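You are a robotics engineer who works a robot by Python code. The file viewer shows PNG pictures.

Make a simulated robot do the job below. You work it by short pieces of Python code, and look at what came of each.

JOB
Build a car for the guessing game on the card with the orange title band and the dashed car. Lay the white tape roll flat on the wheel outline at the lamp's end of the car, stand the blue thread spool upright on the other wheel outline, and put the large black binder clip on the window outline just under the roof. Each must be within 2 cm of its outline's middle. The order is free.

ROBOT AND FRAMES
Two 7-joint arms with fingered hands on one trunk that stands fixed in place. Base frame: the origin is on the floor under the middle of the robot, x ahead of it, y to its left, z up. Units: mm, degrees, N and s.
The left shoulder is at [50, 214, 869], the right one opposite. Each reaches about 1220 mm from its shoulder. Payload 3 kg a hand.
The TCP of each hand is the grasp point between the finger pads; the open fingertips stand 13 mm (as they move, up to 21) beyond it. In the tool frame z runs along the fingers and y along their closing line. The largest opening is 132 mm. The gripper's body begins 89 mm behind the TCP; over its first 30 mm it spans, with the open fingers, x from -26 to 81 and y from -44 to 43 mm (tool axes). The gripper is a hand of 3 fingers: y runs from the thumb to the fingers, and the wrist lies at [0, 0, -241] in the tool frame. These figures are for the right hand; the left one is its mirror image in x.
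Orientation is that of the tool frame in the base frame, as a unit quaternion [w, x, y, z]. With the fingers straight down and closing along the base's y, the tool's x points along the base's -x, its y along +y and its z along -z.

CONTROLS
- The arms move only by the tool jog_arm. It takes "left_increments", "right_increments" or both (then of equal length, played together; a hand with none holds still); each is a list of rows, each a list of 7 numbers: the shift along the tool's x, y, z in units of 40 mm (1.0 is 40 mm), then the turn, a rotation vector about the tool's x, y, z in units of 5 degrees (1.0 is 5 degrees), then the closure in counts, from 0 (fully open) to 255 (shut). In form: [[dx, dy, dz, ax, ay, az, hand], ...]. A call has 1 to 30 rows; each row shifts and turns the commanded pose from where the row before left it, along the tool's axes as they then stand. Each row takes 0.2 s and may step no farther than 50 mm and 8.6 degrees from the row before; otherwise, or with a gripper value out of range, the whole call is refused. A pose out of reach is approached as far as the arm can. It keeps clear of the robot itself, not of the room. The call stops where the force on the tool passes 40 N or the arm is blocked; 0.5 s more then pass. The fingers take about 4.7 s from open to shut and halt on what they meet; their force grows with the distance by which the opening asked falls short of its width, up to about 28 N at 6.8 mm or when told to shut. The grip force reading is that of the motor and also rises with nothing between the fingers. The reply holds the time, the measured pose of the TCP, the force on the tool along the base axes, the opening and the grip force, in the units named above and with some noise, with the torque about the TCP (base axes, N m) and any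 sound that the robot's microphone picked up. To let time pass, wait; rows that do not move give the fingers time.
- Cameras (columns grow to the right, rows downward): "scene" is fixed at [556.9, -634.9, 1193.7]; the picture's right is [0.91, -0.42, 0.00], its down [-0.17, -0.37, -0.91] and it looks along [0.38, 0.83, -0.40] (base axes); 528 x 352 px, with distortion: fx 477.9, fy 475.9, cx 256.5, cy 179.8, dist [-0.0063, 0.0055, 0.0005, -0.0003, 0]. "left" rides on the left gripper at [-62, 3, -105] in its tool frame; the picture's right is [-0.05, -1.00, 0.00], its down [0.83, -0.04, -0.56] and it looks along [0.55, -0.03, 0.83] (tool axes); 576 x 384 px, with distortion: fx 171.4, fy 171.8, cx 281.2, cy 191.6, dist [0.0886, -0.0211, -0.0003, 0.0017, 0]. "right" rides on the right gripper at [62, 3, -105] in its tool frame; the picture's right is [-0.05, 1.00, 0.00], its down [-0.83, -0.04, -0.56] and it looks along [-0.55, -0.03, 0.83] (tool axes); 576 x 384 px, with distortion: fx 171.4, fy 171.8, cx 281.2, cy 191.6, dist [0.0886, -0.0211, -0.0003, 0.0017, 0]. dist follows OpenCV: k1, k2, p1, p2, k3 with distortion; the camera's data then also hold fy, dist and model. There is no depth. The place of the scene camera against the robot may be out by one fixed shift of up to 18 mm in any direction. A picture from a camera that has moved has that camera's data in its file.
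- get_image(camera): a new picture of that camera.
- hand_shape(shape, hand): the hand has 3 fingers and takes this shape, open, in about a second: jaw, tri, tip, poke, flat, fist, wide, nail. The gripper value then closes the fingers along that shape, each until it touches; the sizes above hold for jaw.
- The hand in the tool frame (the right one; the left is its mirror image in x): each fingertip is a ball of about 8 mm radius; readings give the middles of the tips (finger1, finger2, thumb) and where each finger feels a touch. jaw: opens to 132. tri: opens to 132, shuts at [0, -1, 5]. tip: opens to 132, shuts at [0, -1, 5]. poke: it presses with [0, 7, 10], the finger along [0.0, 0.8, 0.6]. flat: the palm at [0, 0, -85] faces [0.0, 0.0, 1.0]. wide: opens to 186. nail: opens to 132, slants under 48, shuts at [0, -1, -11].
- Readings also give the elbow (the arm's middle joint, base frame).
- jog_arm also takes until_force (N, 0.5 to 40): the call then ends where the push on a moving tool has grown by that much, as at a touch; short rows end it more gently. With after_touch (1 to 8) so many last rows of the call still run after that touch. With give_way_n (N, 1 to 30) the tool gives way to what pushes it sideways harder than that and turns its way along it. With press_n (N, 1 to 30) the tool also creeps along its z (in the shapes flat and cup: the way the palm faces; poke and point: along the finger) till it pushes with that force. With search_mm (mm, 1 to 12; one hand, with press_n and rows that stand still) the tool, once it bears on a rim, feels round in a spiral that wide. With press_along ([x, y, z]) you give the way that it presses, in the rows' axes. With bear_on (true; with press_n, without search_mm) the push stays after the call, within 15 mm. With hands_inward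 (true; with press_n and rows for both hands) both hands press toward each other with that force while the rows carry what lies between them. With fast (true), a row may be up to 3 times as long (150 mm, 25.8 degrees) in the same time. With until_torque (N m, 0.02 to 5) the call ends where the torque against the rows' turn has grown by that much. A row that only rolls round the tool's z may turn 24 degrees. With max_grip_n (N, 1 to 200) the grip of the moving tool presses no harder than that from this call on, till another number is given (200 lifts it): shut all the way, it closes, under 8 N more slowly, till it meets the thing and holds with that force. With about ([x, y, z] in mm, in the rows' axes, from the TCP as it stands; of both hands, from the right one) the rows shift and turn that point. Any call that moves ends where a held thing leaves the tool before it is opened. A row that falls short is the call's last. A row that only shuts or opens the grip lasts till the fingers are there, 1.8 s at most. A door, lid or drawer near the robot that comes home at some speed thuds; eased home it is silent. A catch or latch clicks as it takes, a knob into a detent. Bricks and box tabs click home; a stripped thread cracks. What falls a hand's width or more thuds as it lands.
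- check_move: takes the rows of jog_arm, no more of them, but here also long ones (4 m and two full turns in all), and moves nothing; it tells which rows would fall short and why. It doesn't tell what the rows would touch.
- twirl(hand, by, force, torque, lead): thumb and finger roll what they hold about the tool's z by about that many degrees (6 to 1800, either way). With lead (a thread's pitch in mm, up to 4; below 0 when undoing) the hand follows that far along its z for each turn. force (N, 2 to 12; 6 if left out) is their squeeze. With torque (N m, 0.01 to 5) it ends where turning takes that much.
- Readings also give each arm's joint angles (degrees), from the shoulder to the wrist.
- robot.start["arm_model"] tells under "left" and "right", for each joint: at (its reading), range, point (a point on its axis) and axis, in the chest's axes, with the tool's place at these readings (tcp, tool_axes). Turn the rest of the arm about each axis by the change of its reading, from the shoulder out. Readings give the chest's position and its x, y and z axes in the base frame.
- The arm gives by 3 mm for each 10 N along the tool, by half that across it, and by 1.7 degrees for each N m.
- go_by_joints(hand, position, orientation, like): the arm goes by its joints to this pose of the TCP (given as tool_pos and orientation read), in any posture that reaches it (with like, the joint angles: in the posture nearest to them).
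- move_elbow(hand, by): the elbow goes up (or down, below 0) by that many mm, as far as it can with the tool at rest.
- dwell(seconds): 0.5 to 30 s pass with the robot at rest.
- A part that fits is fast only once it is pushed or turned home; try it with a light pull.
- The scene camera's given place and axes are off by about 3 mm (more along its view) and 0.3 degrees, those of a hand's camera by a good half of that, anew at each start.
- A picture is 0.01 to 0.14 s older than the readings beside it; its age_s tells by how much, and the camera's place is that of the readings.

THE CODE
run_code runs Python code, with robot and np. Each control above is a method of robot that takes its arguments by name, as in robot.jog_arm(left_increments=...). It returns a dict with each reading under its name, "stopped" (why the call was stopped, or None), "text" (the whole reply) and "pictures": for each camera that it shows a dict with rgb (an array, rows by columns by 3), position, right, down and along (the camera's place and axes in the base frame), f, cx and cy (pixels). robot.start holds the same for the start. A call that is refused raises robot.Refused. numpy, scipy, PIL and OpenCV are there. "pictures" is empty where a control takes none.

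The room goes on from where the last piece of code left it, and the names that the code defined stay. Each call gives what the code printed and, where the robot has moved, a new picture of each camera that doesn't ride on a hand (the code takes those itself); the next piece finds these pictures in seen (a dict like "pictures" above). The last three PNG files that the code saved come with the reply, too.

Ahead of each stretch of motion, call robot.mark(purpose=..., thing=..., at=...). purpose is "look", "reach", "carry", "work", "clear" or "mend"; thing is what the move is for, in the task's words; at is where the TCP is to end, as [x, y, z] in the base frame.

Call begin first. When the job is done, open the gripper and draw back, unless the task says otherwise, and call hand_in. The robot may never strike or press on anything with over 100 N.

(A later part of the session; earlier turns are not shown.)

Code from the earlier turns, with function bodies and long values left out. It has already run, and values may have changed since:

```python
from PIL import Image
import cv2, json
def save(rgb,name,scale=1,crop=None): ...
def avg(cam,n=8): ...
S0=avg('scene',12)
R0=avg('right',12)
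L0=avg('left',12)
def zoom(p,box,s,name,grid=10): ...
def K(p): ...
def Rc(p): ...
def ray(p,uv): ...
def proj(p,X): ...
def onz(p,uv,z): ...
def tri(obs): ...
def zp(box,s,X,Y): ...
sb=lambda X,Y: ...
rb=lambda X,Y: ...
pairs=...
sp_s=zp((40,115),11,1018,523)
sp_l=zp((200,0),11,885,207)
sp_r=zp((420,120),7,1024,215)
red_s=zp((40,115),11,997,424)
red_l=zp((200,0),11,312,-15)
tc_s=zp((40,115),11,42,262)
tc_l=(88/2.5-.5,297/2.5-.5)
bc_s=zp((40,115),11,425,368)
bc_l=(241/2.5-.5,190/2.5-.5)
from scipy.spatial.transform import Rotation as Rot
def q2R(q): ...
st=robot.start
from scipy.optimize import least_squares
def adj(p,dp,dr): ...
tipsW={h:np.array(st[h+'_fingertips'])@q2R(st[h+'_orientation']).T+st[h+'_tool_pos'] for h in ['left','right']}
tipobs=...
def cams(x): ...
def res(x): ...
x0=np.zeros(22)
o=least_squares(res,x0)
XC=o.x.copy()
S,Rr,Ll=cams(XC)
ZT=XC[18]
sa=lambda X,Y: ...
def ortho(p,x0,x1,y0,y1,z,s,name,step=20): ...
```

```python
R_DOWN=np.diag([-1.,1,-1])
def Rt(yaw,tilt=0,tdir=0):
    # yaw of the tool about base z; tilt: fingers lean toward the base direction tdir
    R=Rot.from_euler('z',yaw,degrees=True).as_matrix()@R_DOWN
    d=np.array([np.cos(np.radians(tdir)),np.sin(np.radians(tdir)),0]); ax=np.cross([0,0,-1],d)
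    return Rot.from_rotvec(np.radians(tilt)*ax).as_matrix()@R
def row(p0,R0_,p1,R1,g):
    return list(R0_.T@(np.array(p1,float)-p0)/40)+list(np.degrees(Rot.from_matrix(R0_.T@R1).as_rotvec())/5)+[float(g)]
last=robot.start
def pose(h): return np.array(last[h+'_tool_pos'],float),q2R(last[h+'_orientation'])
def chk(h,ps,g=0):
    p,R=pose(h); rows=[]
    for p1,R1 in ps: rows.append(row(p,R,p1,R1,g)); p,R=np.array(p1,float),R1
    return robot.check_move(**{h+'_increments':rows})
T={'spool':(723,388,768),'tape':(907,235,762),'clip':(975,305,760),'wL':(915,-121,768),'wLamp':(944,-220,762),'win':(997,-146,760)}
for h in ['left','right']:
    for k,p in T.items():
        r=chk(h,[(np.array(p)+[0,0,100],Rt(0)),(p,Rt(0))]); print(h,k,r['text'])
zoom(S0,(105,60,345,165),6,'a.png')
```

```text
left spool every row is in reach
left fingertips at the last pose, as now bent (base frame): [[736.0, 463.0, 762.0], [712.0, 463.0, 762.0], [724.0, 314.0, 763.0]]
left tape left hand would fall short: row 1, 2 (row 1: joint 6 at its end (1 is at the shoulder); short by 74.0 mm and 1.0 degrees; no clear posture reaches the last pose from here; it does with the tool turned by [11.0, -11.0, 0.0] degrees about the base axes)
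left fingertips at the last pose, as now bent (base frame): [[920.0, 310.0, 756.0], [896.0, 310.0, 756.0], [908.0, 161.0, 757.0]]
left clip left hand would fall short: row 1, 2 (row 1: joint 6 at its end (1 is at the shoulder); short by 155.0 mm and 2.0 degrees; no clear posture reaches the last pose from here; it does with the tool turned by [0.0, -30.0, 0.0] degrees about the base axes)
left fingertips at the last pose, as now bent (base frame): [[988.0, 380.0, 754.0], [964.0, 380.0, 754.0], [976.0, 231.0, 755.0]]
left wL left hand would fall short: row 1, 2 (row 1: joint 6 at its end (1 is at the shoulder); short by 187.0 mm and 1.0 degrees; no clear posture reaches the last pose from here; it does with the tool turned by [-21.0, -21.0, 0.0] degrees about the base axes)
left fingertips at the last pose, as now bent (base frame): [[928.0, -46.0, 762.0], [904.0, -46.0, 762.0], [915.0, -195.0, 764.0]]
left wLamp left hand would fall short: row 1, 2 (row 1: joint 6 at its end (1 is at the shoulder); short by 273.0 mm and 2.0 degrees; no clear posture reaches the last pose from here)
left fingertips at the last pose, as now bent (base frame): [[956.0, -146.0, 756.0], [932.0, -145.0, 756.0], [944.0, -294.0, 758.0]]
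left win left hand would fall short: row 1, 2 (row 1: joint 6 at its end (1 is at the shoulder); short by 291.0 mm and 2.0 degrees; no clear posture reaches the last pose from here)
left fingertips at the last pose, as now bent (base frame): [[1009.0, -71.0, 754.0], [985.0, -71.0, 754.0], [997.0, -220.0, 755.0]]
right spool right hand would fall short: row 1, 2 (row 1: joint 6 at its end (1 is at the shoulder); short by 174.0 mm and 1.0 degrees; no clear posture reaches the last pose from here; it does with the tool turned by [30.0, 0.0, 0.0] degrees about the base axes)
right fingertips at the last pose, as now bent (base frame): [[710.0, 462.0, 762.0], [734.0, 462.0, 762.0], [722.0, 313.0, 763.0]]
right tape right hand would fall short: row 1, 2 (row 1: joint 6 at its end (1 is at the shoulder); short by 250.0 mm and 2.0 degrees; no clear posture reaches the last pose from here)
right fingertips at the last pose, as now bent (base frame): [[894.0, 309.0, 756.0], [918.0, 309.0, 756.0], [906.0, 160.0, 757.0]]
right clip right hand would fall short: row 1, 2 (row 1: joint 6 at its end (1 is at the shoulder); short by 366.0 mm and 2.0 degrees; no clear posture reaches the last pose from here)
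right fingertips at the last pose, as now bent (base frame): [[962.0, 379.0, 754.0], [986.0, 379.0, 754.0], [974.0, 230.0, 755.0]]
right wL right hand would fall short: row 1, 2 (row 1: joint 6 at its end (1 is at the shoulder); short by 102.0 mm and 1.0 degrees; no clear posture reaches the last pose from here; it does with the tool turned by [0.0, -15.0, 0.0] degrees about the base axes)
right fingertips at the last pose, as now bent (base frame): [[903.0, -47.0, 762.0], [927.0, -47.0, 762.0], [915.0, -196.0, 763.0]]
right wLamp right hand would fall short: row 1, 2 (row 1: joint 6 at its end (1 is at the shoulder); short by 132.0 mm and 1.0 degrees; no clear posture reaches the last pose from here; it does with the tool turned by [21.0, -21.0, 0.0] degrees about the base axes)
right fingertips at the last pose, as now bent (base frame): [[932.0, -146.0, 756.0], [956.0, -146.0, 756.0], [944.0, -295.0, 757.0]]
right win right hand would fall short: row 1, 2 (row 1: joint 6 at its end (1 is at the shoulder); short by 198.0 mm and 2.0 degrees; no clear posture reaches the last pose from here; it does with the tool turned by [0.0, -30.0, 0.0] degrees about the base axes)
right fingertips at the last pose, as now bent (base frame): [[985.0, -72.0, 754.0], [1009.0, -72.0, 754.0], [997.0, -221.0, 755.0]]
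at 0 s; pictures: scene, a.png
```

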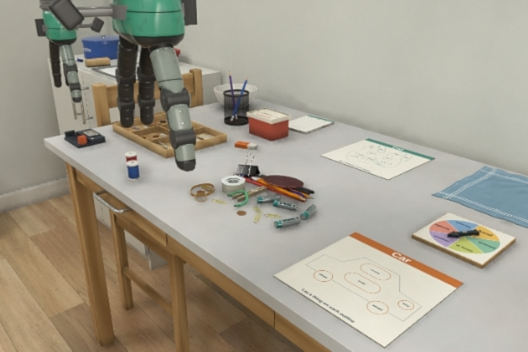

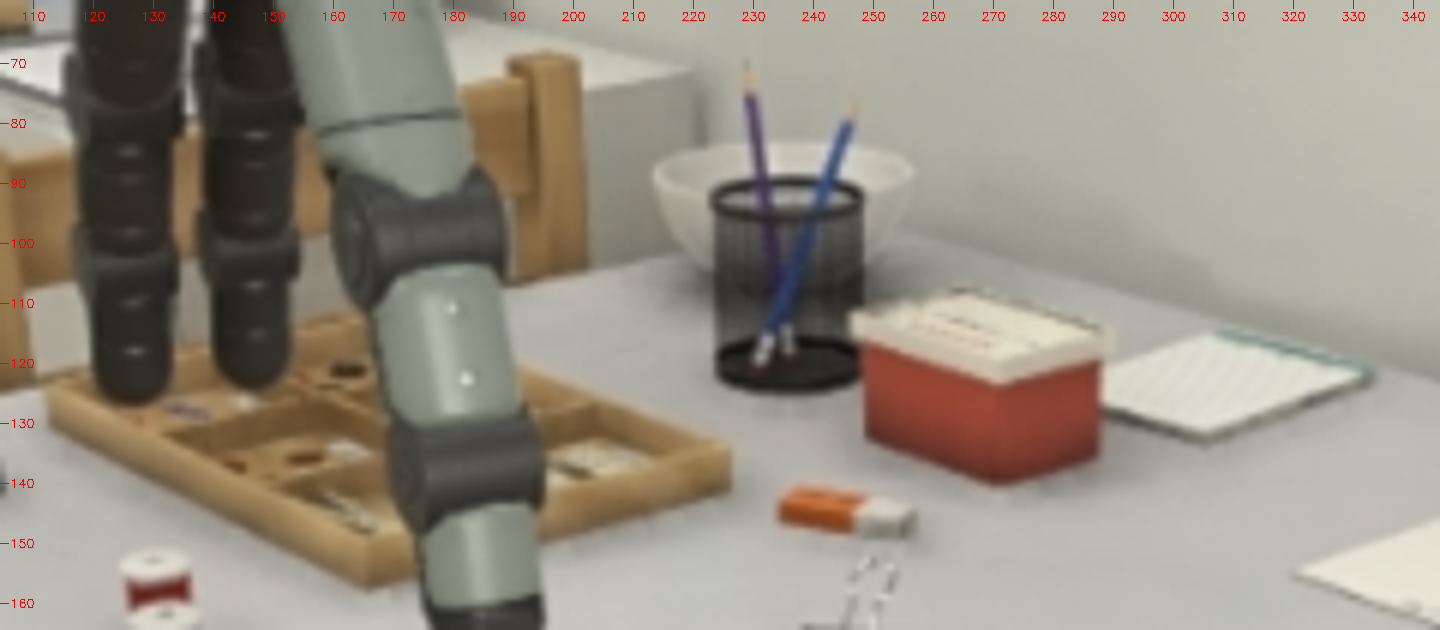

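```python
AM=robot.start['arm_model']; CH=np.array(robot.start['chest position'])
def rv2R(v):
    return cv2.Rodrigues(np.asarray(v,float))[0]
def fk(h,q,pts=False):
    m=AM[h]; R=np.eye(3); t=np.zeros(3); P=[]
    for i in range(7):
        a=np.array(m['axis'][i]); c=np.array(m['point'][i]); P.append(R@c+t+CH)
        Ri=rv2R(a*np.radians(q[i]-m['at'][i])); t=t+R@(c-Ri@c); R=R@Ri
    p=R@m['tcp']+t+CH; RR=R@np.array(m['tool_axes']).T
    return (p,RR,np.array(P)) if pts else (p,RR)
def ik(h,p,R,q0=None,marg=1.):
    m=AM[h]; rg=np.array(m['range']); lo=rg[:,0]+marg; hi=rg[:,1]-marg
    q0=np.clip(m['at'] if q0 is None else q0,lo+1e-3,hi-1e-3)
    def f(q):
        pp,RR=fk(h,q); return np.r_[pp-p,5*np.degrees(cv2.Rodrigues(R.T@RR)[0].ravel()),.01*(q-q0)]
    o=least_squares(f,q0,bounds=(lo,hi),max_nfev=60); return o.x,np.linalg.norm(o.fun[:6])
for h in ['left','right']:
    sh=np.array([50,214 if h=='left' else -214])
    for k,p in T.items():
        az=np.degrees(np.arctan2(p[1]-sh[1],p[0]-sh[0])); out=[]
        for dz in (0,80):
            for tl in range(0,75,3):
                q,e=ik(h,np.array(p)+[0,0,dz],Rt(az,tl,az))
                if e<1: break
            out.append((tl,q))
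        print(h,k,'az',round(az),out)
```

```text
left spool az 14 [(0, array([16. , 21.4, -1.3,  9.6,  1.1, 25.8, 90.5])), (0, array([14.4, 18.7, -0. , 10.4,  0. , 27.5, 90.1]))]
left tape az 1 [(33, array([ 0.9, 27.5,  0.2,  0. , -0.1, 21.5, 90. ])), (30, array([ 1.6, 24.7, -0.3,  0.8, -0. , 24.3, 90.3]))]
left clip az 6 [(72, array([ 5.1, 31.1,  0.3, -0. ,  0.2,  5. , 89.8])), (57, array([ 5.1, 27.3,  0.3,  0. , -0. , 13.7, 89.9]))]
left wL az -21 [(72, array([-21.8,  30.9,   0.3,  -0. ,   0. ,   5.1,  90. ])), (57, array([-17.3,  25.9,  -3.1,   2.3,  -2. ,  12. ,  94. ]))]
left wLamp az -26 [(72, array([-26.5,  30.4,   0.3,   0. ,   0. ,   5.7,  90. ])), (72, array([-26.5,  28.6,   0.3,  -0. ,  -0. ,   7.3,  90. ]))]
left win az -21 [(72, array([-21.4,  30.3,   0.3,  -0. ,   0.3,   5.8,  89.6])), (72, array([-21.4,  28.5,   0.3,  -0. ,   0. ,   7.3,  89.9]))]
right spool az 42 [(48, array([-33.8,  29.7,  -5.4,  -1.7,  -2.5,  16.6, -86.4])), (42, array([-36. ,  27. ,  -3.8,  -1.8,  -0.2,  21.4, -87.9]))]
right tape az 28 [(72, array([-25.5,  32. ,  -1. ,  -2. ,  -0.1,   6.7, -90.2])), (72, array([-25.6,  30.1,  -1. ,  -2. ,  -0.1,   8.5, -89.9]))]
right clip az 29 [(72, array([-27.2,  31.4,  -1. ,  -2. ,  -0.1,   7.4, -90.1])), (72, array([-27.3,  29.7,  -1. ,  -2. ,  -0.1,   8.6, -89.9]))]
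right wL az 6 [(36, array([  0.4,  27.4,  -4.3,   1. ,  -0.3,  19.3, -87.5])), (33, array([  2.5,  24.9,  -5.7,   1.1,   1.3,  22.6, -86.8]))]
right wLamp az 0 [(45, array([  8.8,  29. ,  -5.7,  -0.5,  -2.1,  16.7, -86.1])), (39, array([  2.9,  26.6,  -1.4,  -1.2,   0.3,  21.9, -89.7]))]
right win az 4 [(72, array([ -1.9,  32.3,  -1. ,  -2. ,   0. ,   6.5, -90.3])), (69, array([  0.8,  29.8,  -3.3,  -1.7,  -3.2,   9.5, -86.5]))]
at 0 s; pictures: none, as the robot has not moved
```

```python
import time
t0=time.time()
r=chk('left',[(T['spool'],Rt(0))]); print(r.keys(), {k:v for k,v in r.items() if k!='pictures'}); print(time.time()-t0)
def ok(h,ps): return 'every row is in reach' in chk(h,ps)['text']
for h in ['left','right']:
    sh=np.array([50,214 if h=='left' else -214])
    for k,p in T.items():
        az=np.degrees(np.arctan2(p[1]-sh[1],p[0]-sh[0])); out=[]
        for dz in (0,80):
            res_=None
            for tl in range(0,75,3):
                if ok(h,[(np.array(p)+[0,0,dz],Rt(az,tl,az))]): res_=tl;break
            out.append(res_)
        print(h,k,'az',round(az),out)
print(time.time()-t0)
```

```text
dict_keys(['stopped', 'text', 'every row is in reach', 'left fingertips at the last pose, as now bent (base frame)', 'pictures']) {'stopped': None, 'text': 'every row is in reach\nleft fingertips at the last pose, as now bent (base frame): [[736.0, 463.0, 762.0], [712.0, 463.0, 762.0], [724.0, 314.0, 763.0]]', 'every row is in reach': '', 'left fingertips at the last pose, as now bent (base frame)': [[736.0, 463.0, 762.0], [712.0, 463.0, 762.0], [724.0, 314.0, 763.0]]}
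0.04952263832092285
left spool az 14 [0, 0]
left tape az 1 [9, 12]
left clip az 6 [24, 27]
left wL az -21 [24, 27]
left wLamp az -26 [54, 69]
left win az -21 [45, 45]
right spool az 42 [51, 66]
right tape az 28 [33, 33]
right clip az 29 [66, 60]
right wL az 6 [12, 15]
right wLamp az 0 [18, 18]
right win az 4 [30, 30]
57.97587585449219
at 0 s; pictures: scene
```

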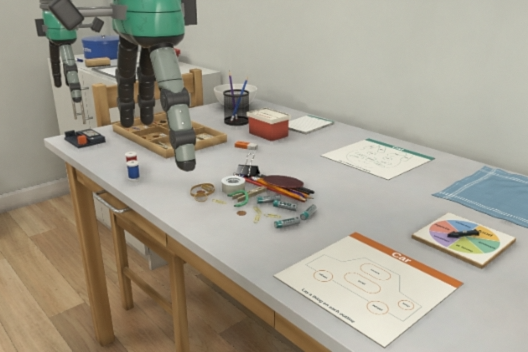

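```python
for hh in (16,19,22,25):
    a,b=onz(S,sa(527,268),ZT+hh),onz(S,sa(700,280),ZT+hh); print(hh,a,b,np.linalg.norm(a-b),np.degrees(np.arctan2(*(b-a)[1::-1])))
for hh in (30,40,50): print(hh,onz(S,sa(640,160),ZT+hh))
zoom(S0,(215,145,275,205),18,'a.png',5)
def why(h,ps):
    t=chk(h,ps)['text'].split('\n')[0]
    return 'ok' if 'every row' in t else t.split('short: ')[1][:110]
for az in (35,45,55,65):
  for tl in (42,46,50):
    R=Rt(az,tl,az); print(az,tl,why('left',[((950,275,850),R),((978,305,758),R)]))
for tl in (39,42,45,48):
    R=Rt(50,tl,50);R2=Rt(-21,tl,-21)
    print(tl,why('left',[((940,275,850),R),((960,60,850),Rt(10,tl,10)),((985,-142,800),R2),((989,-143,758),R2)]))
```

```text
16 [960.  331.8 758. ] [998.1 304.9 758. ] 46.640608647690634 -35.1534728243626
19 [957.2 324.9 761. ] [995.1 298.3 761. ] 46.316037129351606 -35.1534728243626
22 [954.4 318.1 764. ] [992.  291.7 764. ] 45.99146561101315 -35.15347282436263
25 [951.6 311.3 767. ] [988.9 285.  767. ] 45.666894092674184 -35.153472824362744
30 [1005.3  359.4  772. ]
40 [994.6 335.3 782. ]
50 [983.8 311.2 792. ]
35 42 ok
35 46 ok
35 50 ok
45 42 ok
45 46 ok
45 50 ok
55 42 row 2 (row 2: the arm can't take that pose from this posture; short by 34.0 mm and 0.0 degrees; no clear postu
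55 46 ok
55 50 ok
65 42 row 1, 2 (row 1: the arm can't take that pose from this posture; short by 17.0 mm and 3.0 degrees; no clear po
65 46 row 1, 2 (row 1: the arm can't take that pose from this posture; short by 12.0 mm and 2.0 degrees; no clear po
65 50 row 1, 2 (row 1: the arm can't take that pose from this posture; short by 8.0 mm and 2.0 degrees; no clear pos
39 row 3, 4 (row 3: the arm can't take that pose from this posture; short by 21.0 mm and 3.0 degrees; no clear po
42 ok
45 ok
48 ok
at 0 s; pictures: scene, a.png
```

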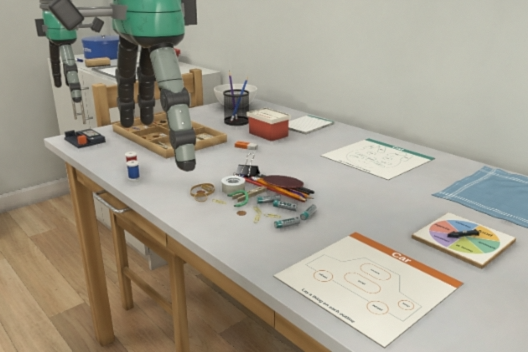

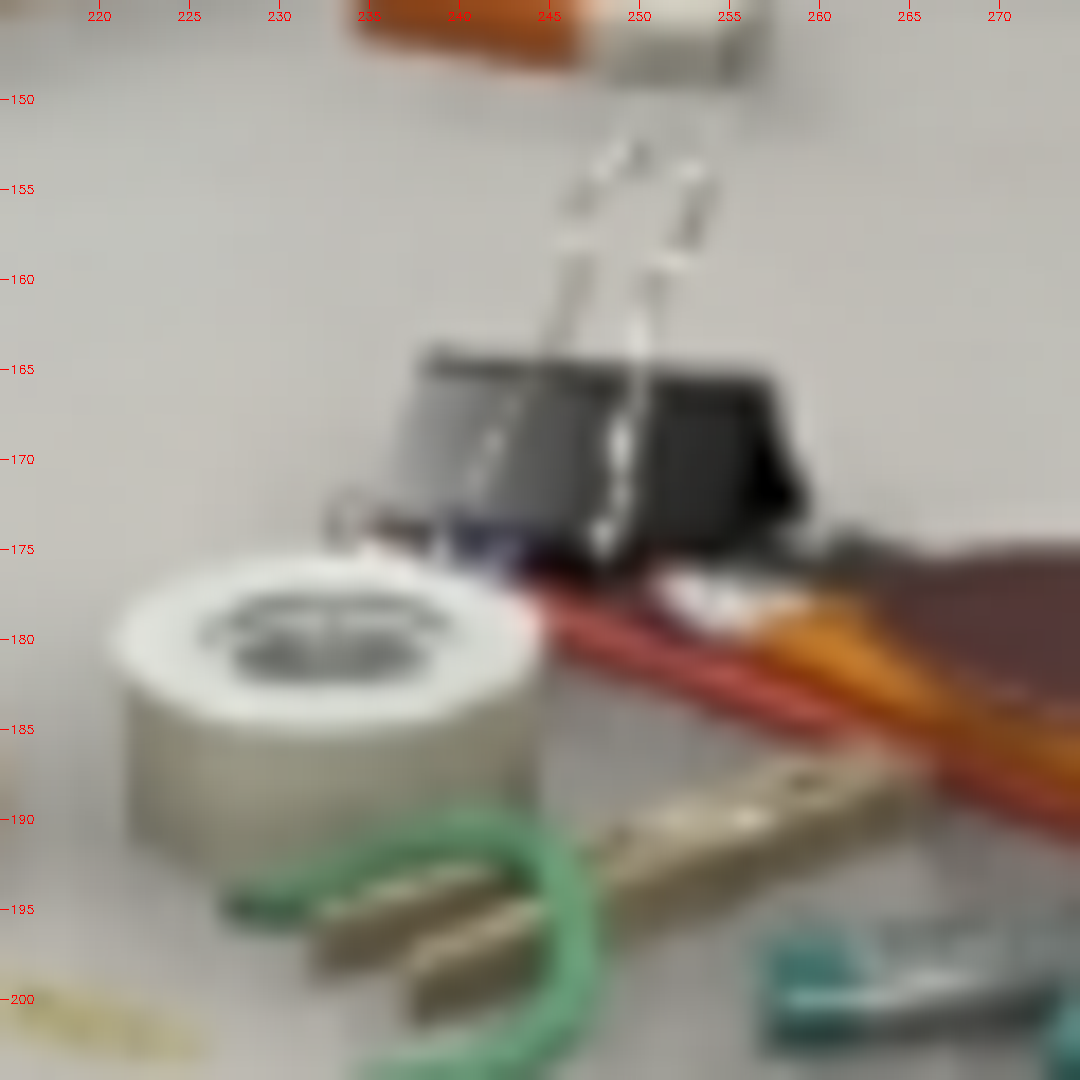

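```python
from scipy.spatial.transform import Slerp
from math import comb
def Rz(a): return Rot.from_euler('z',a,degrees=True).as_matrix()
def cnt(w): return float(np.clip(255*(1-w/132.),0,255))
CMD={h:pose(h) for h in ['left','right']}; G={'left':0.,'right':0.}
def bez(P,s):
    P=np.array(P,float); n=len(P)-1
    return sum(comb(n,i)*s**i*(1-s)**(n-i)*P[i] for i in range(n+1))
def timed(f,vmax=40,wmax=7,n=None,nmin=3):
    ss=np.linspace(0,1,301); ps=[f(s) for s in ss]
    d=[max(np.linalg.norm(ps[i+1][0]-ps[i][0])/vmax,np.degrees(Rot.from_matrix(ps[i][1].T@ps[i+1][1]).magnitude())/wmax,1e-9) for i in range(300)]
    c=np.r_[0,np.cumsum(d)]
    if n is None: n=max(nmin,int(np.ceil(c[-1]+2)))
    w=np.minimum(1,np.minimum(np.arange(1,n+1),np.arange(n,0,-1))/3.); u=np.cumsum(w)/w.sum()*c[-1]
    return [f(s) for s in np.interp(u,c,ss)]
def path(h,ctrl,R1=None,r0=0,r1=1,start=None,**kw):
    p0,Ra=start or CMD[h]; R1=Ra if R1 is None else R1
    sl=Slerp([0,1],Rot.from_matrix([Ra,R1]))
    return timed(lambda s:(bez([p0]+list(ctrl),s),sl(np.clip((s-r0)/(r1-r0),0,1)).as_matrix()),**kw)
def rows(h,ps,g=None):
    g=G[h] if g is None else g
    gs=list(g) if np.ndim(g) else [g]*len(ps)
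    p,R=CMD[h]; out=[]
    for (p1,R1),gg in zip(ps,gs): out.append([float(v) for v in row(p,R,p1,R1,gg)]); p,R=np.array(p1,float),R1
    return out
def check(**hp):
    return robot.check_move(**{h+'_increments':rows(h,*v) for h,v in hp.items()})['text']
def report(h):
    print(h,'t',last['time_s'],'pos',last[h+'_tool_pos'],'cmd',CMD[h][0],'ang err',round(np.degrees(Rot.from_matrix(pose(h)[1].T@CMD[h][1]).magnitude()),2),'F',last[h+'_contact_force'],'w',last[h+'_gripper_width'],'gf',last[h+'_gripper_force'])
    print('  tips tool',last[h+'_fingertips'],'world',tipsw(h).tolist())
    print('  other',{k:v for k,v in last.items() if k not in robot.start},'stopped',last['stopped'])
def tipsw(h):
    p,R=pose(h); return (np.array(last[h+'_fingertips'])@R.T+p).round(1)
def go(opts={},**hp):
    global last
    rr={h:rows(h,*v) for h,v in hp.items()}
    last=robot.jog_arm(**{h+'_increments':v for h,v in rr.items()},**opts)
    for h,v in hp.items():
        CMD[h]=pose(h) if last['stopped'] else (np.array(v[0][-1][0],float),v[0][-1][1]); G[h]=rr[h][-1][6]; report(h)
    return last
R_clip=Rt(55,48,55)@Rz(11)
print((R_clip@np.array([[12,30.5,5],[-12,30.5,5],[0,-30.5,4]]).T).T)
ps=path('left',[(800,300,960),(955,280,838)],R_clip)
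print(len(ps),check(left=(ps+[((974,306,760),R_clip)],cnt(70))))
```

```text
[[-26.6  18.3  -7.8]
 [-13.8  28.5   9.7]
 [ 24.  -17.9  -7. ]]
12 every row is in reach
left fingertips at the last pose, as now bent (base frame): [[929.0, 364.0, 775.0], [916.0, 354.0, 758.0], [1031.0, 259.0, 746.0]]
at 0 s; pictures: scene
```

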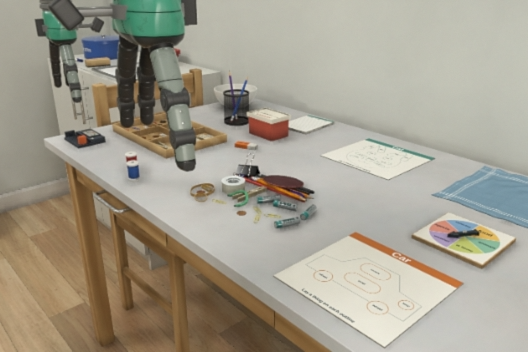

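```python
robot.mark(purpose='reach',thing='large black binder clip',at=[974,306,760])
ps=path('left',[(800,300,960),(955,280,838)],R_clip,n=14)
go(left=(ps,np.linspace(10,cnt(78),len(ps))))
print(last['left_joint angles'],last['left_elbow'])
L1=avg('left',10); S1=avg('scene',8)
save(L1['rgb'],'a.png',2.5)
zoom(L1,(200,150,380,320),7,'b.png')
save(S1['rgb'],'c.png',2.5)
```

```text
left t 3.4 pos [956.3, 279.8, 838.9] cmd [955. 280. 838.] ang err 0.35 F [-0.7, 1.2, 0.2] w 75.9 gf 0.0
  tips tool [[-11.8, 45.3, 5.0], [12.1, 44.8, 5.4], [0.6, -47.0, 4.0]] world [[931.6, 318.2, 850.4], [919.4, 307.8, 832.7], [992.0, 250.5, 829.3]]
  other {"left joints allow a turn about the tool's z of": [330.0, -30.0]} stopped None
[11.4, 29.4, -14.8, 0.5, -45.8, 25.7, 158.0] [587.9, 150.9, 1066.8]
at 3 s; pictures: scene, a.png, b.png, c.png
```

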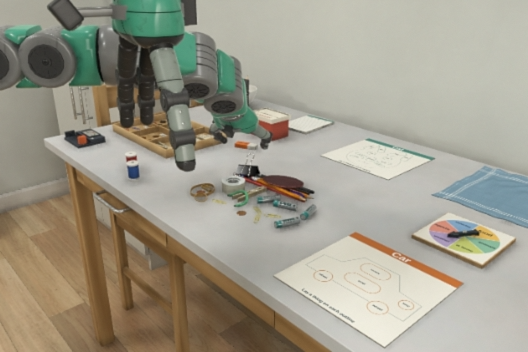

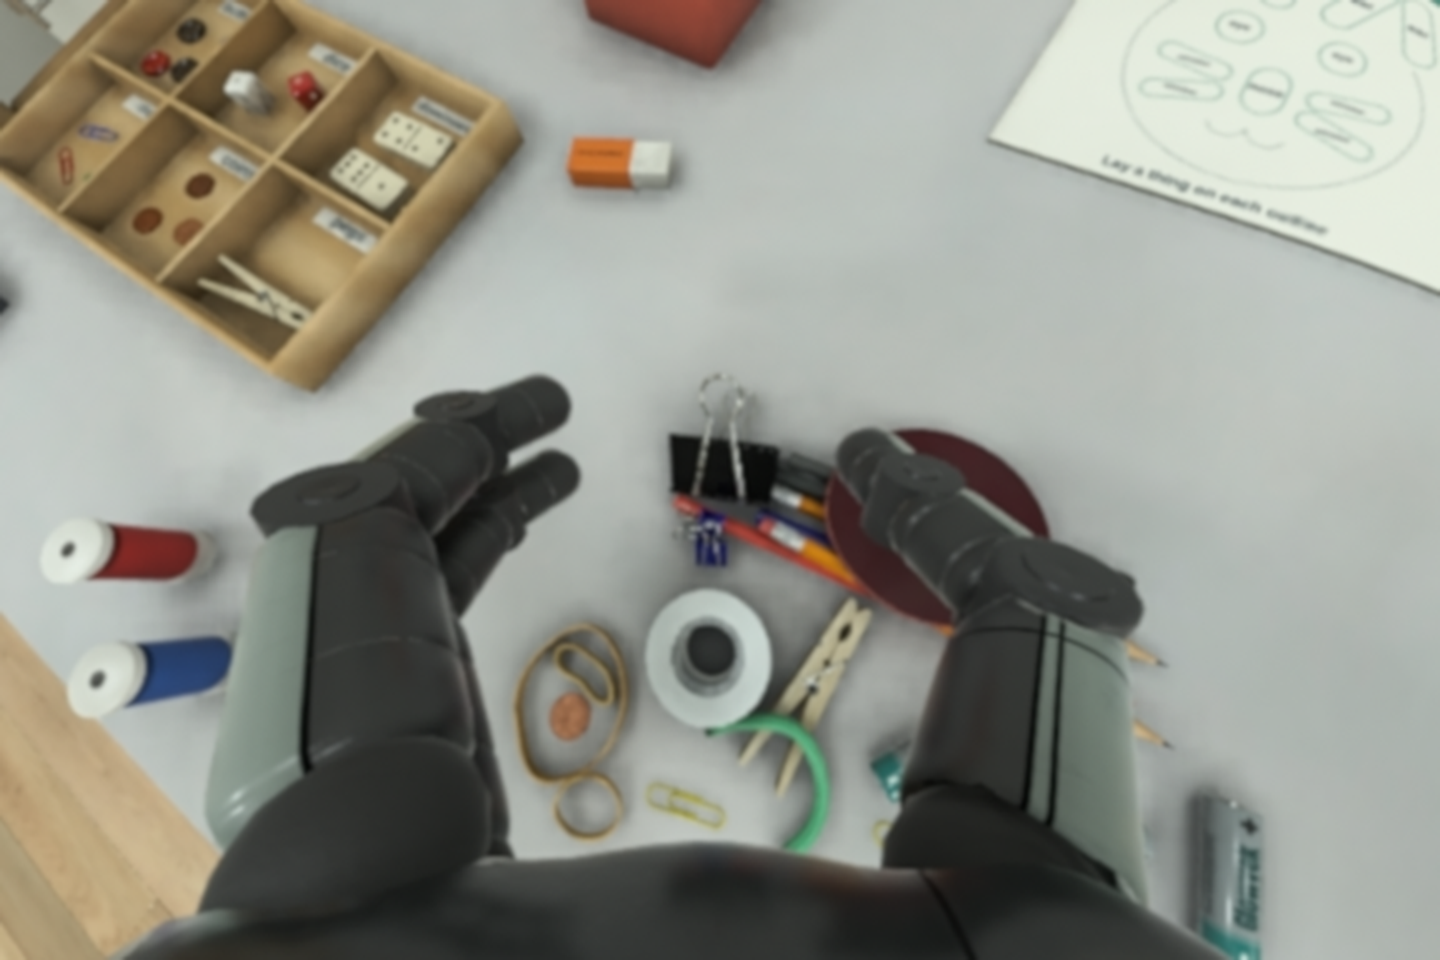

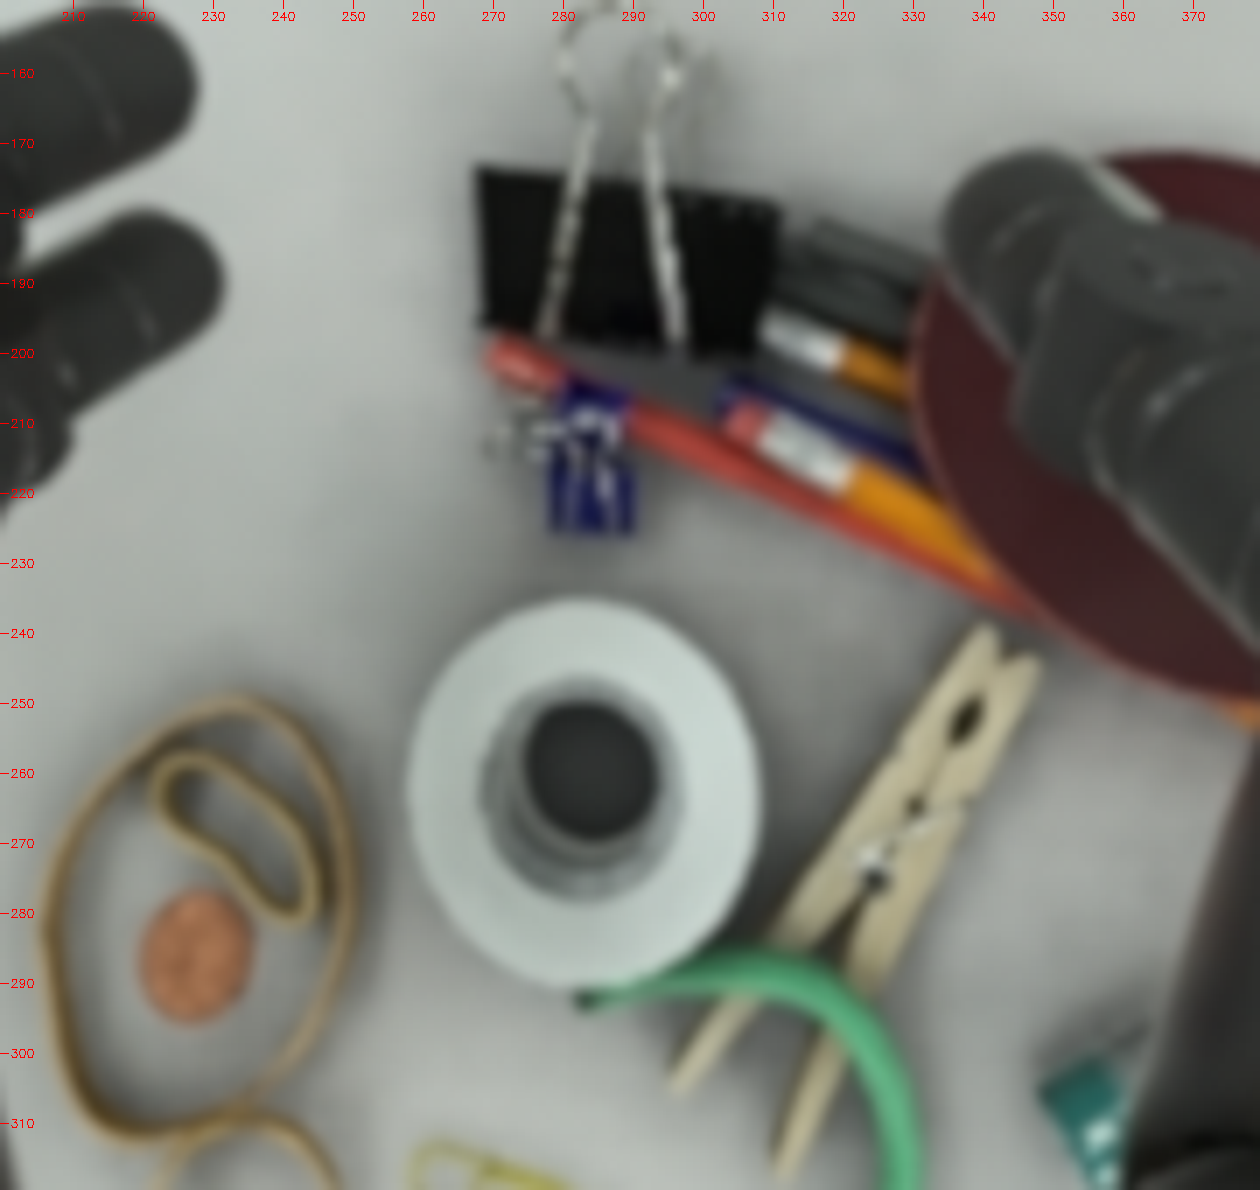

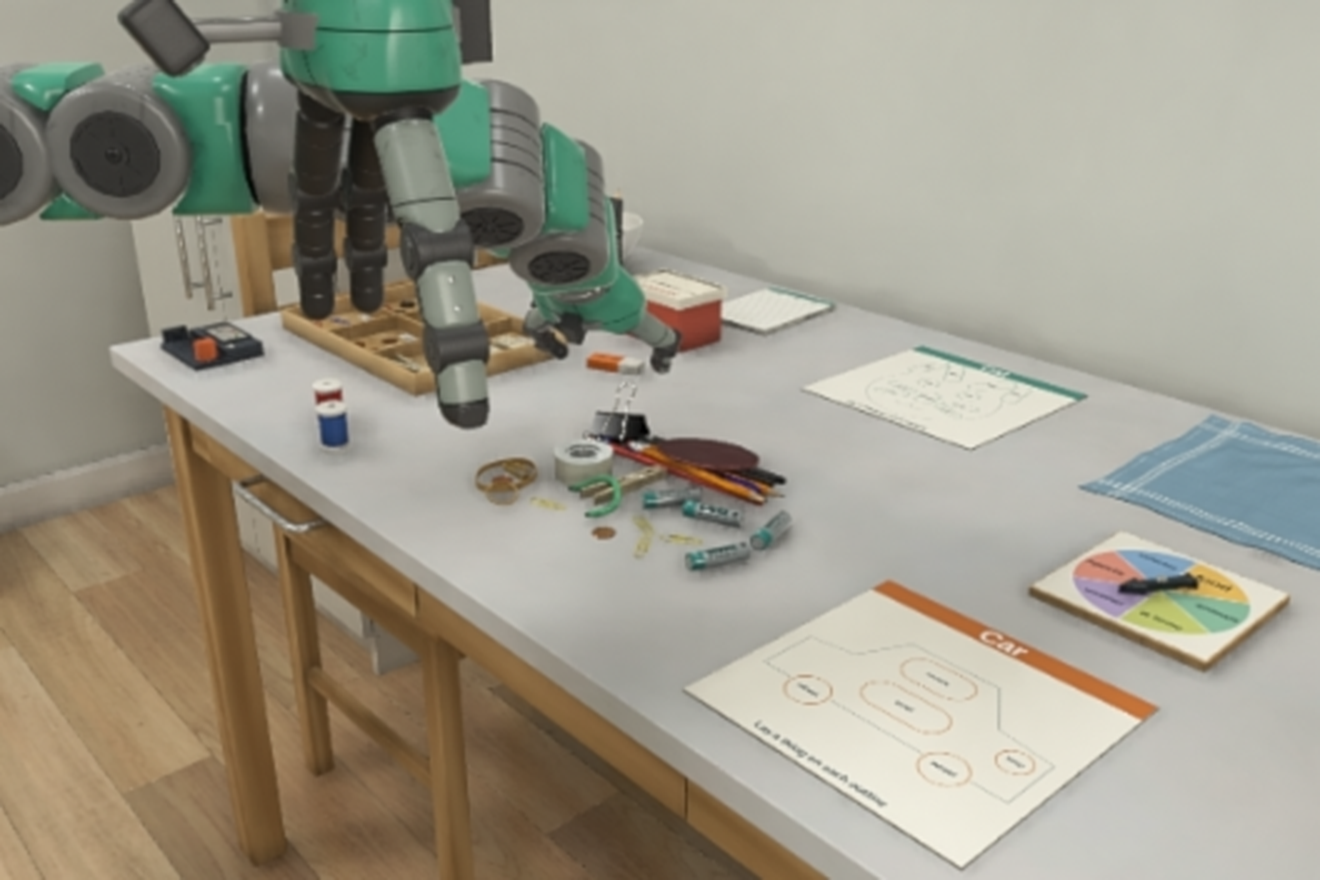

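```python
zoom(L1,(255,140,355,235),12,'a.png',5)
zoom(S1,(225,145,320,210),13,'b.png',5)
lb=lambda X,Y:zp((200,150),7,X,Y); lf=lambda X,Y:(X/2.5-.5,Y/2.5-.5)
pp={'ridgeL':(sa(527,268),lb(475,165)),'ridgeR':(sa(700,280),lb(782,203)),'tape':(sa(479,410),lb(584,788)),'coin2':(sa(190,516),lb(196,955)),'spool':(sp_s,lf(97,680)),'red':(red_s,lf(68,551)),
'catcorner':(sa(1262,184),lf(989,139)),'redbox':(sa(822,54),lf(711,68)),'tray1':(zp((30,50),7,958,757),lf(313,392)),'tray2':(sa(423,62),lf(523,141)),'pentip':(sa(1205,570),lf(1168,665)),'greenend':(sa(430,543),lb(580,1000)),'handle':(sa(643,160),lf(722,375))}
for k,(a,b) in pp.items(): print(k,*tri([(S,a),(L1,b)]))
print(tri([(L0,sp_l),(L1,lf(97,680))]))
ortho(L1,830,1070,150,380,ZT+6,5,'c.png',10)
```

```text
ridgeL [957.1 321.7 762.1] [1.2, 1.2]
ridgeR [988.5 280.2 769.3] [1.7, 1.7]
tape [907.9 234.5 765.7] [1.0, 1.0]
coin2 [839.9 255.2 741.8] [0.4, 0.4]
spool [722.6 386.3 783.7] [0.3, 0.3]
red [730.2 446.2 783.5] [0.4, 0.4]
catcorner [1193.6  338.2  743.5] [1.7, 1.7]
redbox [1130.5  496.5  741.5] [1.5, 1.5]
tray1 [825.1 484.8 742.8] [0.0, 0.0]
tray2 [1015.5  548.4  738.3] [0.4, 0.4]
pentip [1043.   120.3  746.3] [0.7, 0.7]
greenend [884.9 211.2 744.9] [0.6, 0.6]
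handle [987.5 315.2 790.2] [1.0, 1.0]
(array([723.5, 387.1, 783.7]), [1.2, 1.2])
at 3 s; pictures: a.png, b.png, c.png
```

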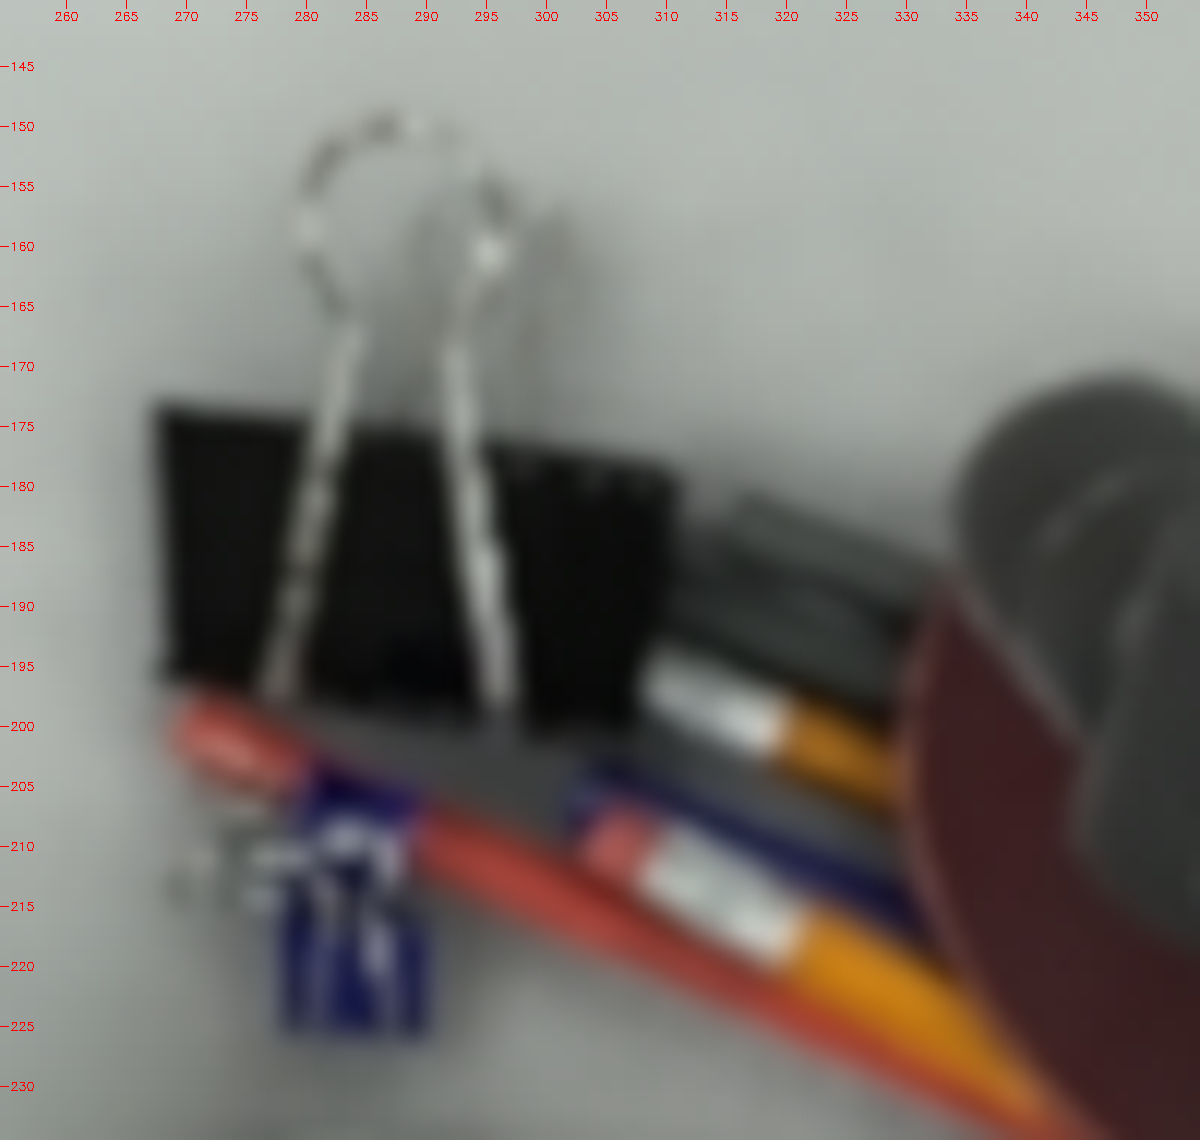

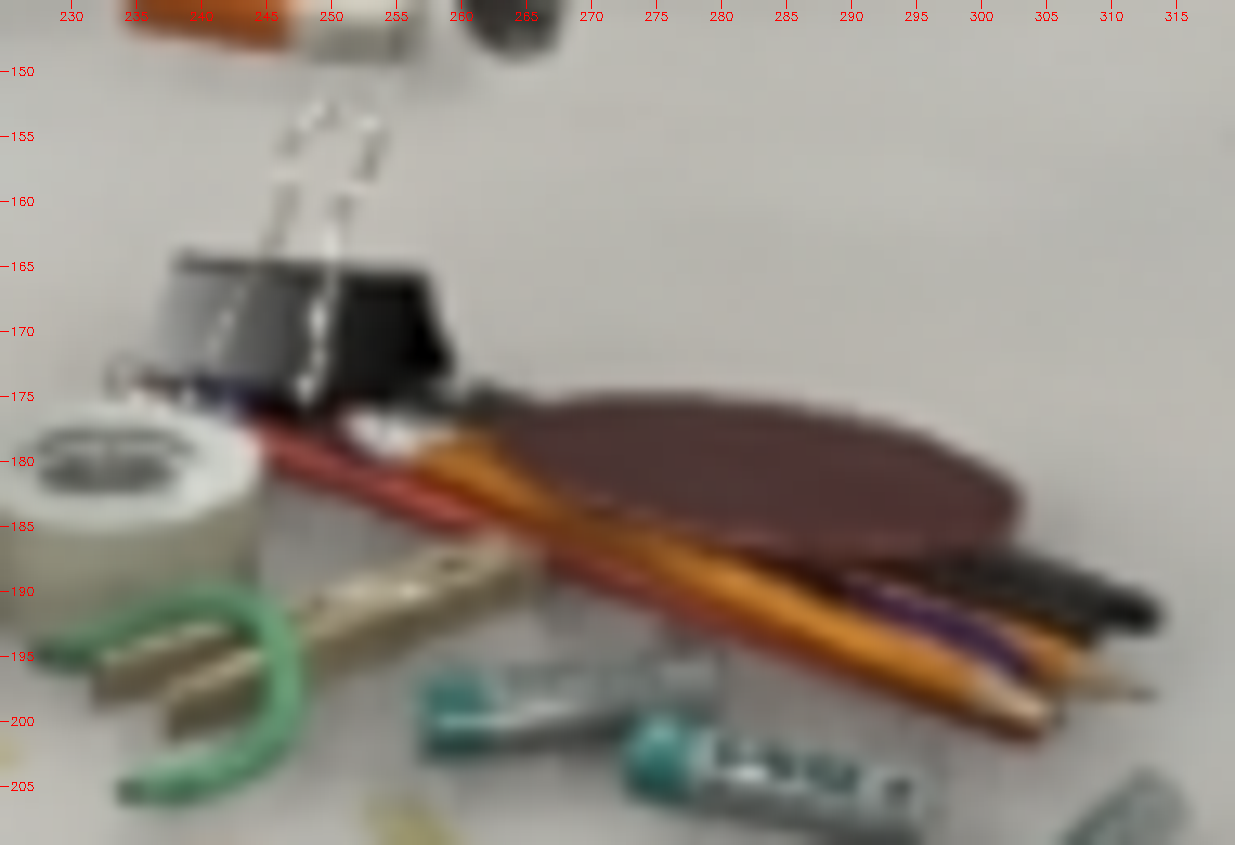

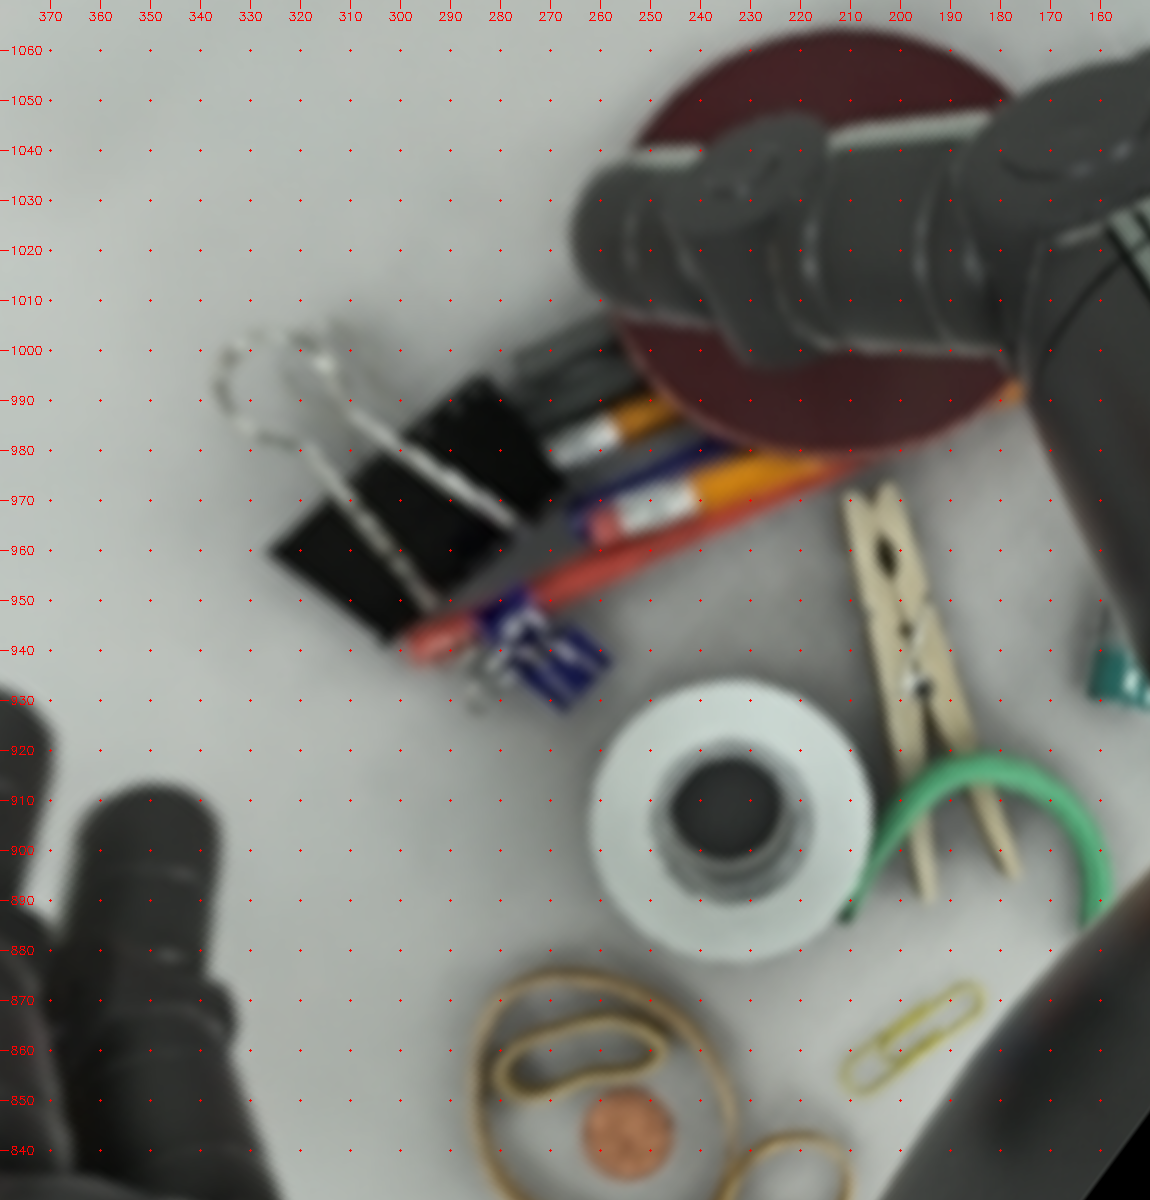

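```python
def hadj(p,dp,dr):
    # mount error in the camera's own axes
    M=Rc(p); return adj(p,M@dp,M@dr)
def cams2(x): return adj(S0,x[0:3],x[3:6]),hadj(R0,x[6:9],x[9:12]),hadj(L0,x[12:15],x[15:18]),hadj(L1,x[12:15],x[15:18])
tw1=tipsw('left')
print(proj(S,tw1),proj(L1,tw1))
tipsL=[(0,tipsW['left'][0],lf(422,401)),(0,tipsW['left'][2],lf(968,464)),(1,tw1[0],lb(108,92)),(1,tw1[1],lb(148,285)),(1,tw1[2],lb(1027,232))]
def res2(x):
    S,R,L,La=cams2(x); zt=x[18]; r=[]
    r+=list(x[0:3]/10)+list(x[3:6]/.25)+list(x[6:9]/1.5)+list(x[9:12]/.2)+list(x[12:15]/1.5)+list(x[15:18]/.2)
    for X,uv in tipobs: r+=list((proj(S,X)-uv)/1.0)
    for k,(a,b) in pairs.items(): r+=list((proj(R,onz(S,a,zt+1))-b)/.5)
    for a,b in [(tc_s,tc_l),(bc_s,bc_l)]: r+=list((proj(S,onz(L,b,zt))-a)/.8)
    for k,dz in [('coin2',1.5),('catcorner',1),('redbox',0),('tray1',0),('pentip',3.7)]: r+=list((proj(S,onz(La,pp[k][1],zt+dz))-pp[k][0])/.7)
    for k in ['tape','red']:
        X=tri([(S,pp[k][0]),(La,pp[k][1])])[0]; r+=list((proj(S,X)-pp[k][0])/.25)
    X=x[19:22]
    r+=list((proj(S,X)-sp_s)/.5)+list((proj(L,X)-sp_l)/.8)+list((proj(R,X)-sp_r)/1.)+list((proj(La,X)-pp['spool'][1])/1.)
    return np.array(r)
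o=least_squares(res2,x0); print(o.x,o.cost); print(np.sqrt(np.diag(np.linalg.inv(o.jac.T@o.jac))))
XC=o.x.copy(); S,Rr,Ll,La=cams2(XC); ZT=XC[18]
for i,X,uv in tipsL: print(proj([Ll,La][i],X)-uv)
def cal(p,c): return adj(p,XC[0:3],XC[3:6]) if c=='scene' else hadj(p,XC[6:9],XC[9:12]) if c=='right' else hadj(p,XC[12:15],XC[15:18])
for k,(a,b) in pp.items(): print(k,*tri([(S,a),(La,b)]))
for k,(a,b) in pairs.items(): print(k,onz(S,a,ZT+1))
la=lambda X,Y:zp((255,140),12,X,Y); s18=lambda X,Y:zp((215,145),18,X,Y)
def clipm(x):
    W,L,al,HL=x[6:10]; c,s=np.cos(np.radians(al)),np.sin(np.radians(al))
    M=dict(rL=(L*c,W/2,L*s),rR=(L*c,-W/2,L*s),mL=(0,W/2,0),mR=(0,-W/2,0),bL=(L,W/2,0),bR=(L,-W/2,0),h=(HL*c-s,0,HL*s+c),hl=(HL,0,-1))
    R=Rot.from_euler('ZYX',x[3:6],degrees=True).as_matrix()
    return {k:R@v+x[:3] for k,v in M.items()},R
ob=[('rL',S,s18(418,360),.6),('rR',S,s18(770,380),.6),('bR',S,s18(810,512),.8),('h',S,s18(648,145),1),('mL',S,s18(368,560),2.),
('rL',La,la(153,401),.6),('rR',La,la(683,468),.6),('mL',La,la(163,683),.7),('mR',La,la(640,752),.9),('h',La,la(405,115),1),('hl',La,la(500,180),2.5)]
def rc(x):
    M,_=clipm(x); r=[]
    for k,p,uv,sg in ob: r+=list((proj(p,M[k])-uv)/sg)
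    return r
oc=least_squares(rc,[958,286,747,40,0,-8,51,30,38,60]); print(oc.x,oc.cost,np.array(oc.fun))
CM,CR=clipm(oc.x); print(CM)
```

```text
[[228.2 130.6]
 [225.1 140.1]
 [265.2 144.8]] [[217.  156.5]
 [222.9 186. ]
 [346.5 179.2]]
[ -1.1 -13.7  -3.4  -0.2   0.    0.    0.3   0.2  -0.9  -0.    0.2   0.
  -0.2  -0.3   1.1  -0.1   0.    0.1 741.2 723.1 387.3 782.8] 8.584782339811055
[1.3 2.8 1.8 0.1 0.1 0.1 1.3 1.2 1.2 0.1 0.1 0.1 1.1 1.2 1.  0.2 0.2 0.1
 1.6 1.1 1.2 1.3]
[ 2.3 -2.4]
[ 1.1 -0.1]
[ 1.6 -6.3]
[ 1.9 -4.1]
[ 1.1 -3.7]
ridgeL [957.7 321.3 762. ] [0.4, 0.4]
ridgeR [989.1 280.  768.8] [0.7, 0.7]
tape [908.5 234.6 765.3] [0.2, 0.2]
coin2 [840.6 255.4 741.4] [0.2, 0.2]
spool [723.4 386.6 783.1] [0.1, 0.1]
red [731.1 446.4 783. ] [0.3, 0.3]
catcorner [1195.4  338.3  742.1] [0.5, 0.5]
redbox [1131.1  495.4  741.1] [0.4, 0.4]
tray1 [826.1 484.  742.7] [0.2, 0.2]
tray2 [1015.3  544.2  739.6] [0.1, 0.1]
pentip [1043.7  119.9  745.4] [0.4, 0.4]
greenend [885.5 211.4 744.4] [0.3, 0.3]
handle [988.1 314.8 790. ] [0.1, 0.1]
cNL [844.1 -87.3 742.2]
cNR [ 904.4 -288.6  742.2]
cFL [1045.6  -26.9  742.2]
cFR [1104.9 -228.8  742.2]
wheelL [ 916.2 -121.5  742.2]
wheelLamp [ 945.9 -220.7  742.2]
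win [ 998.8 -147.   742.2]
door [ 961.8 -162.3  742.2]
lamp [ 987.2 -232.9  742.2]
[956.7 284.4 744.5  38.    0.6  -6.7  52.1  31.4  43.   62.5] 3.4162272653570676 [ 0.9 -0.6  0.7 -0.1  0.9  0.   0.8  0.6 -0.2  0.1 -0.5  0.7 -1.3 -0.
 -0.2 -0.4  0.7  0.3  0.2 -0.   0.2 -0.3]
{'rL': array([957.6, 321. , 762.5]), 'rR': array([989.4, 280.3, 768.6]), 'mL': array([940.8, 304.7, 741.5]), 'mR': array([972.7, 264. , 747.5]), 'bL': array([965.6, 324.1, 741.2]), 'bR': array([997.5, 283.4, 747.2]), 'h': array([989.5, 316.3, 787.1]), 'hl': array([1006. ,  322.7,  742.9])}
at 3 s; pictures: none, as the robot has not moved
```

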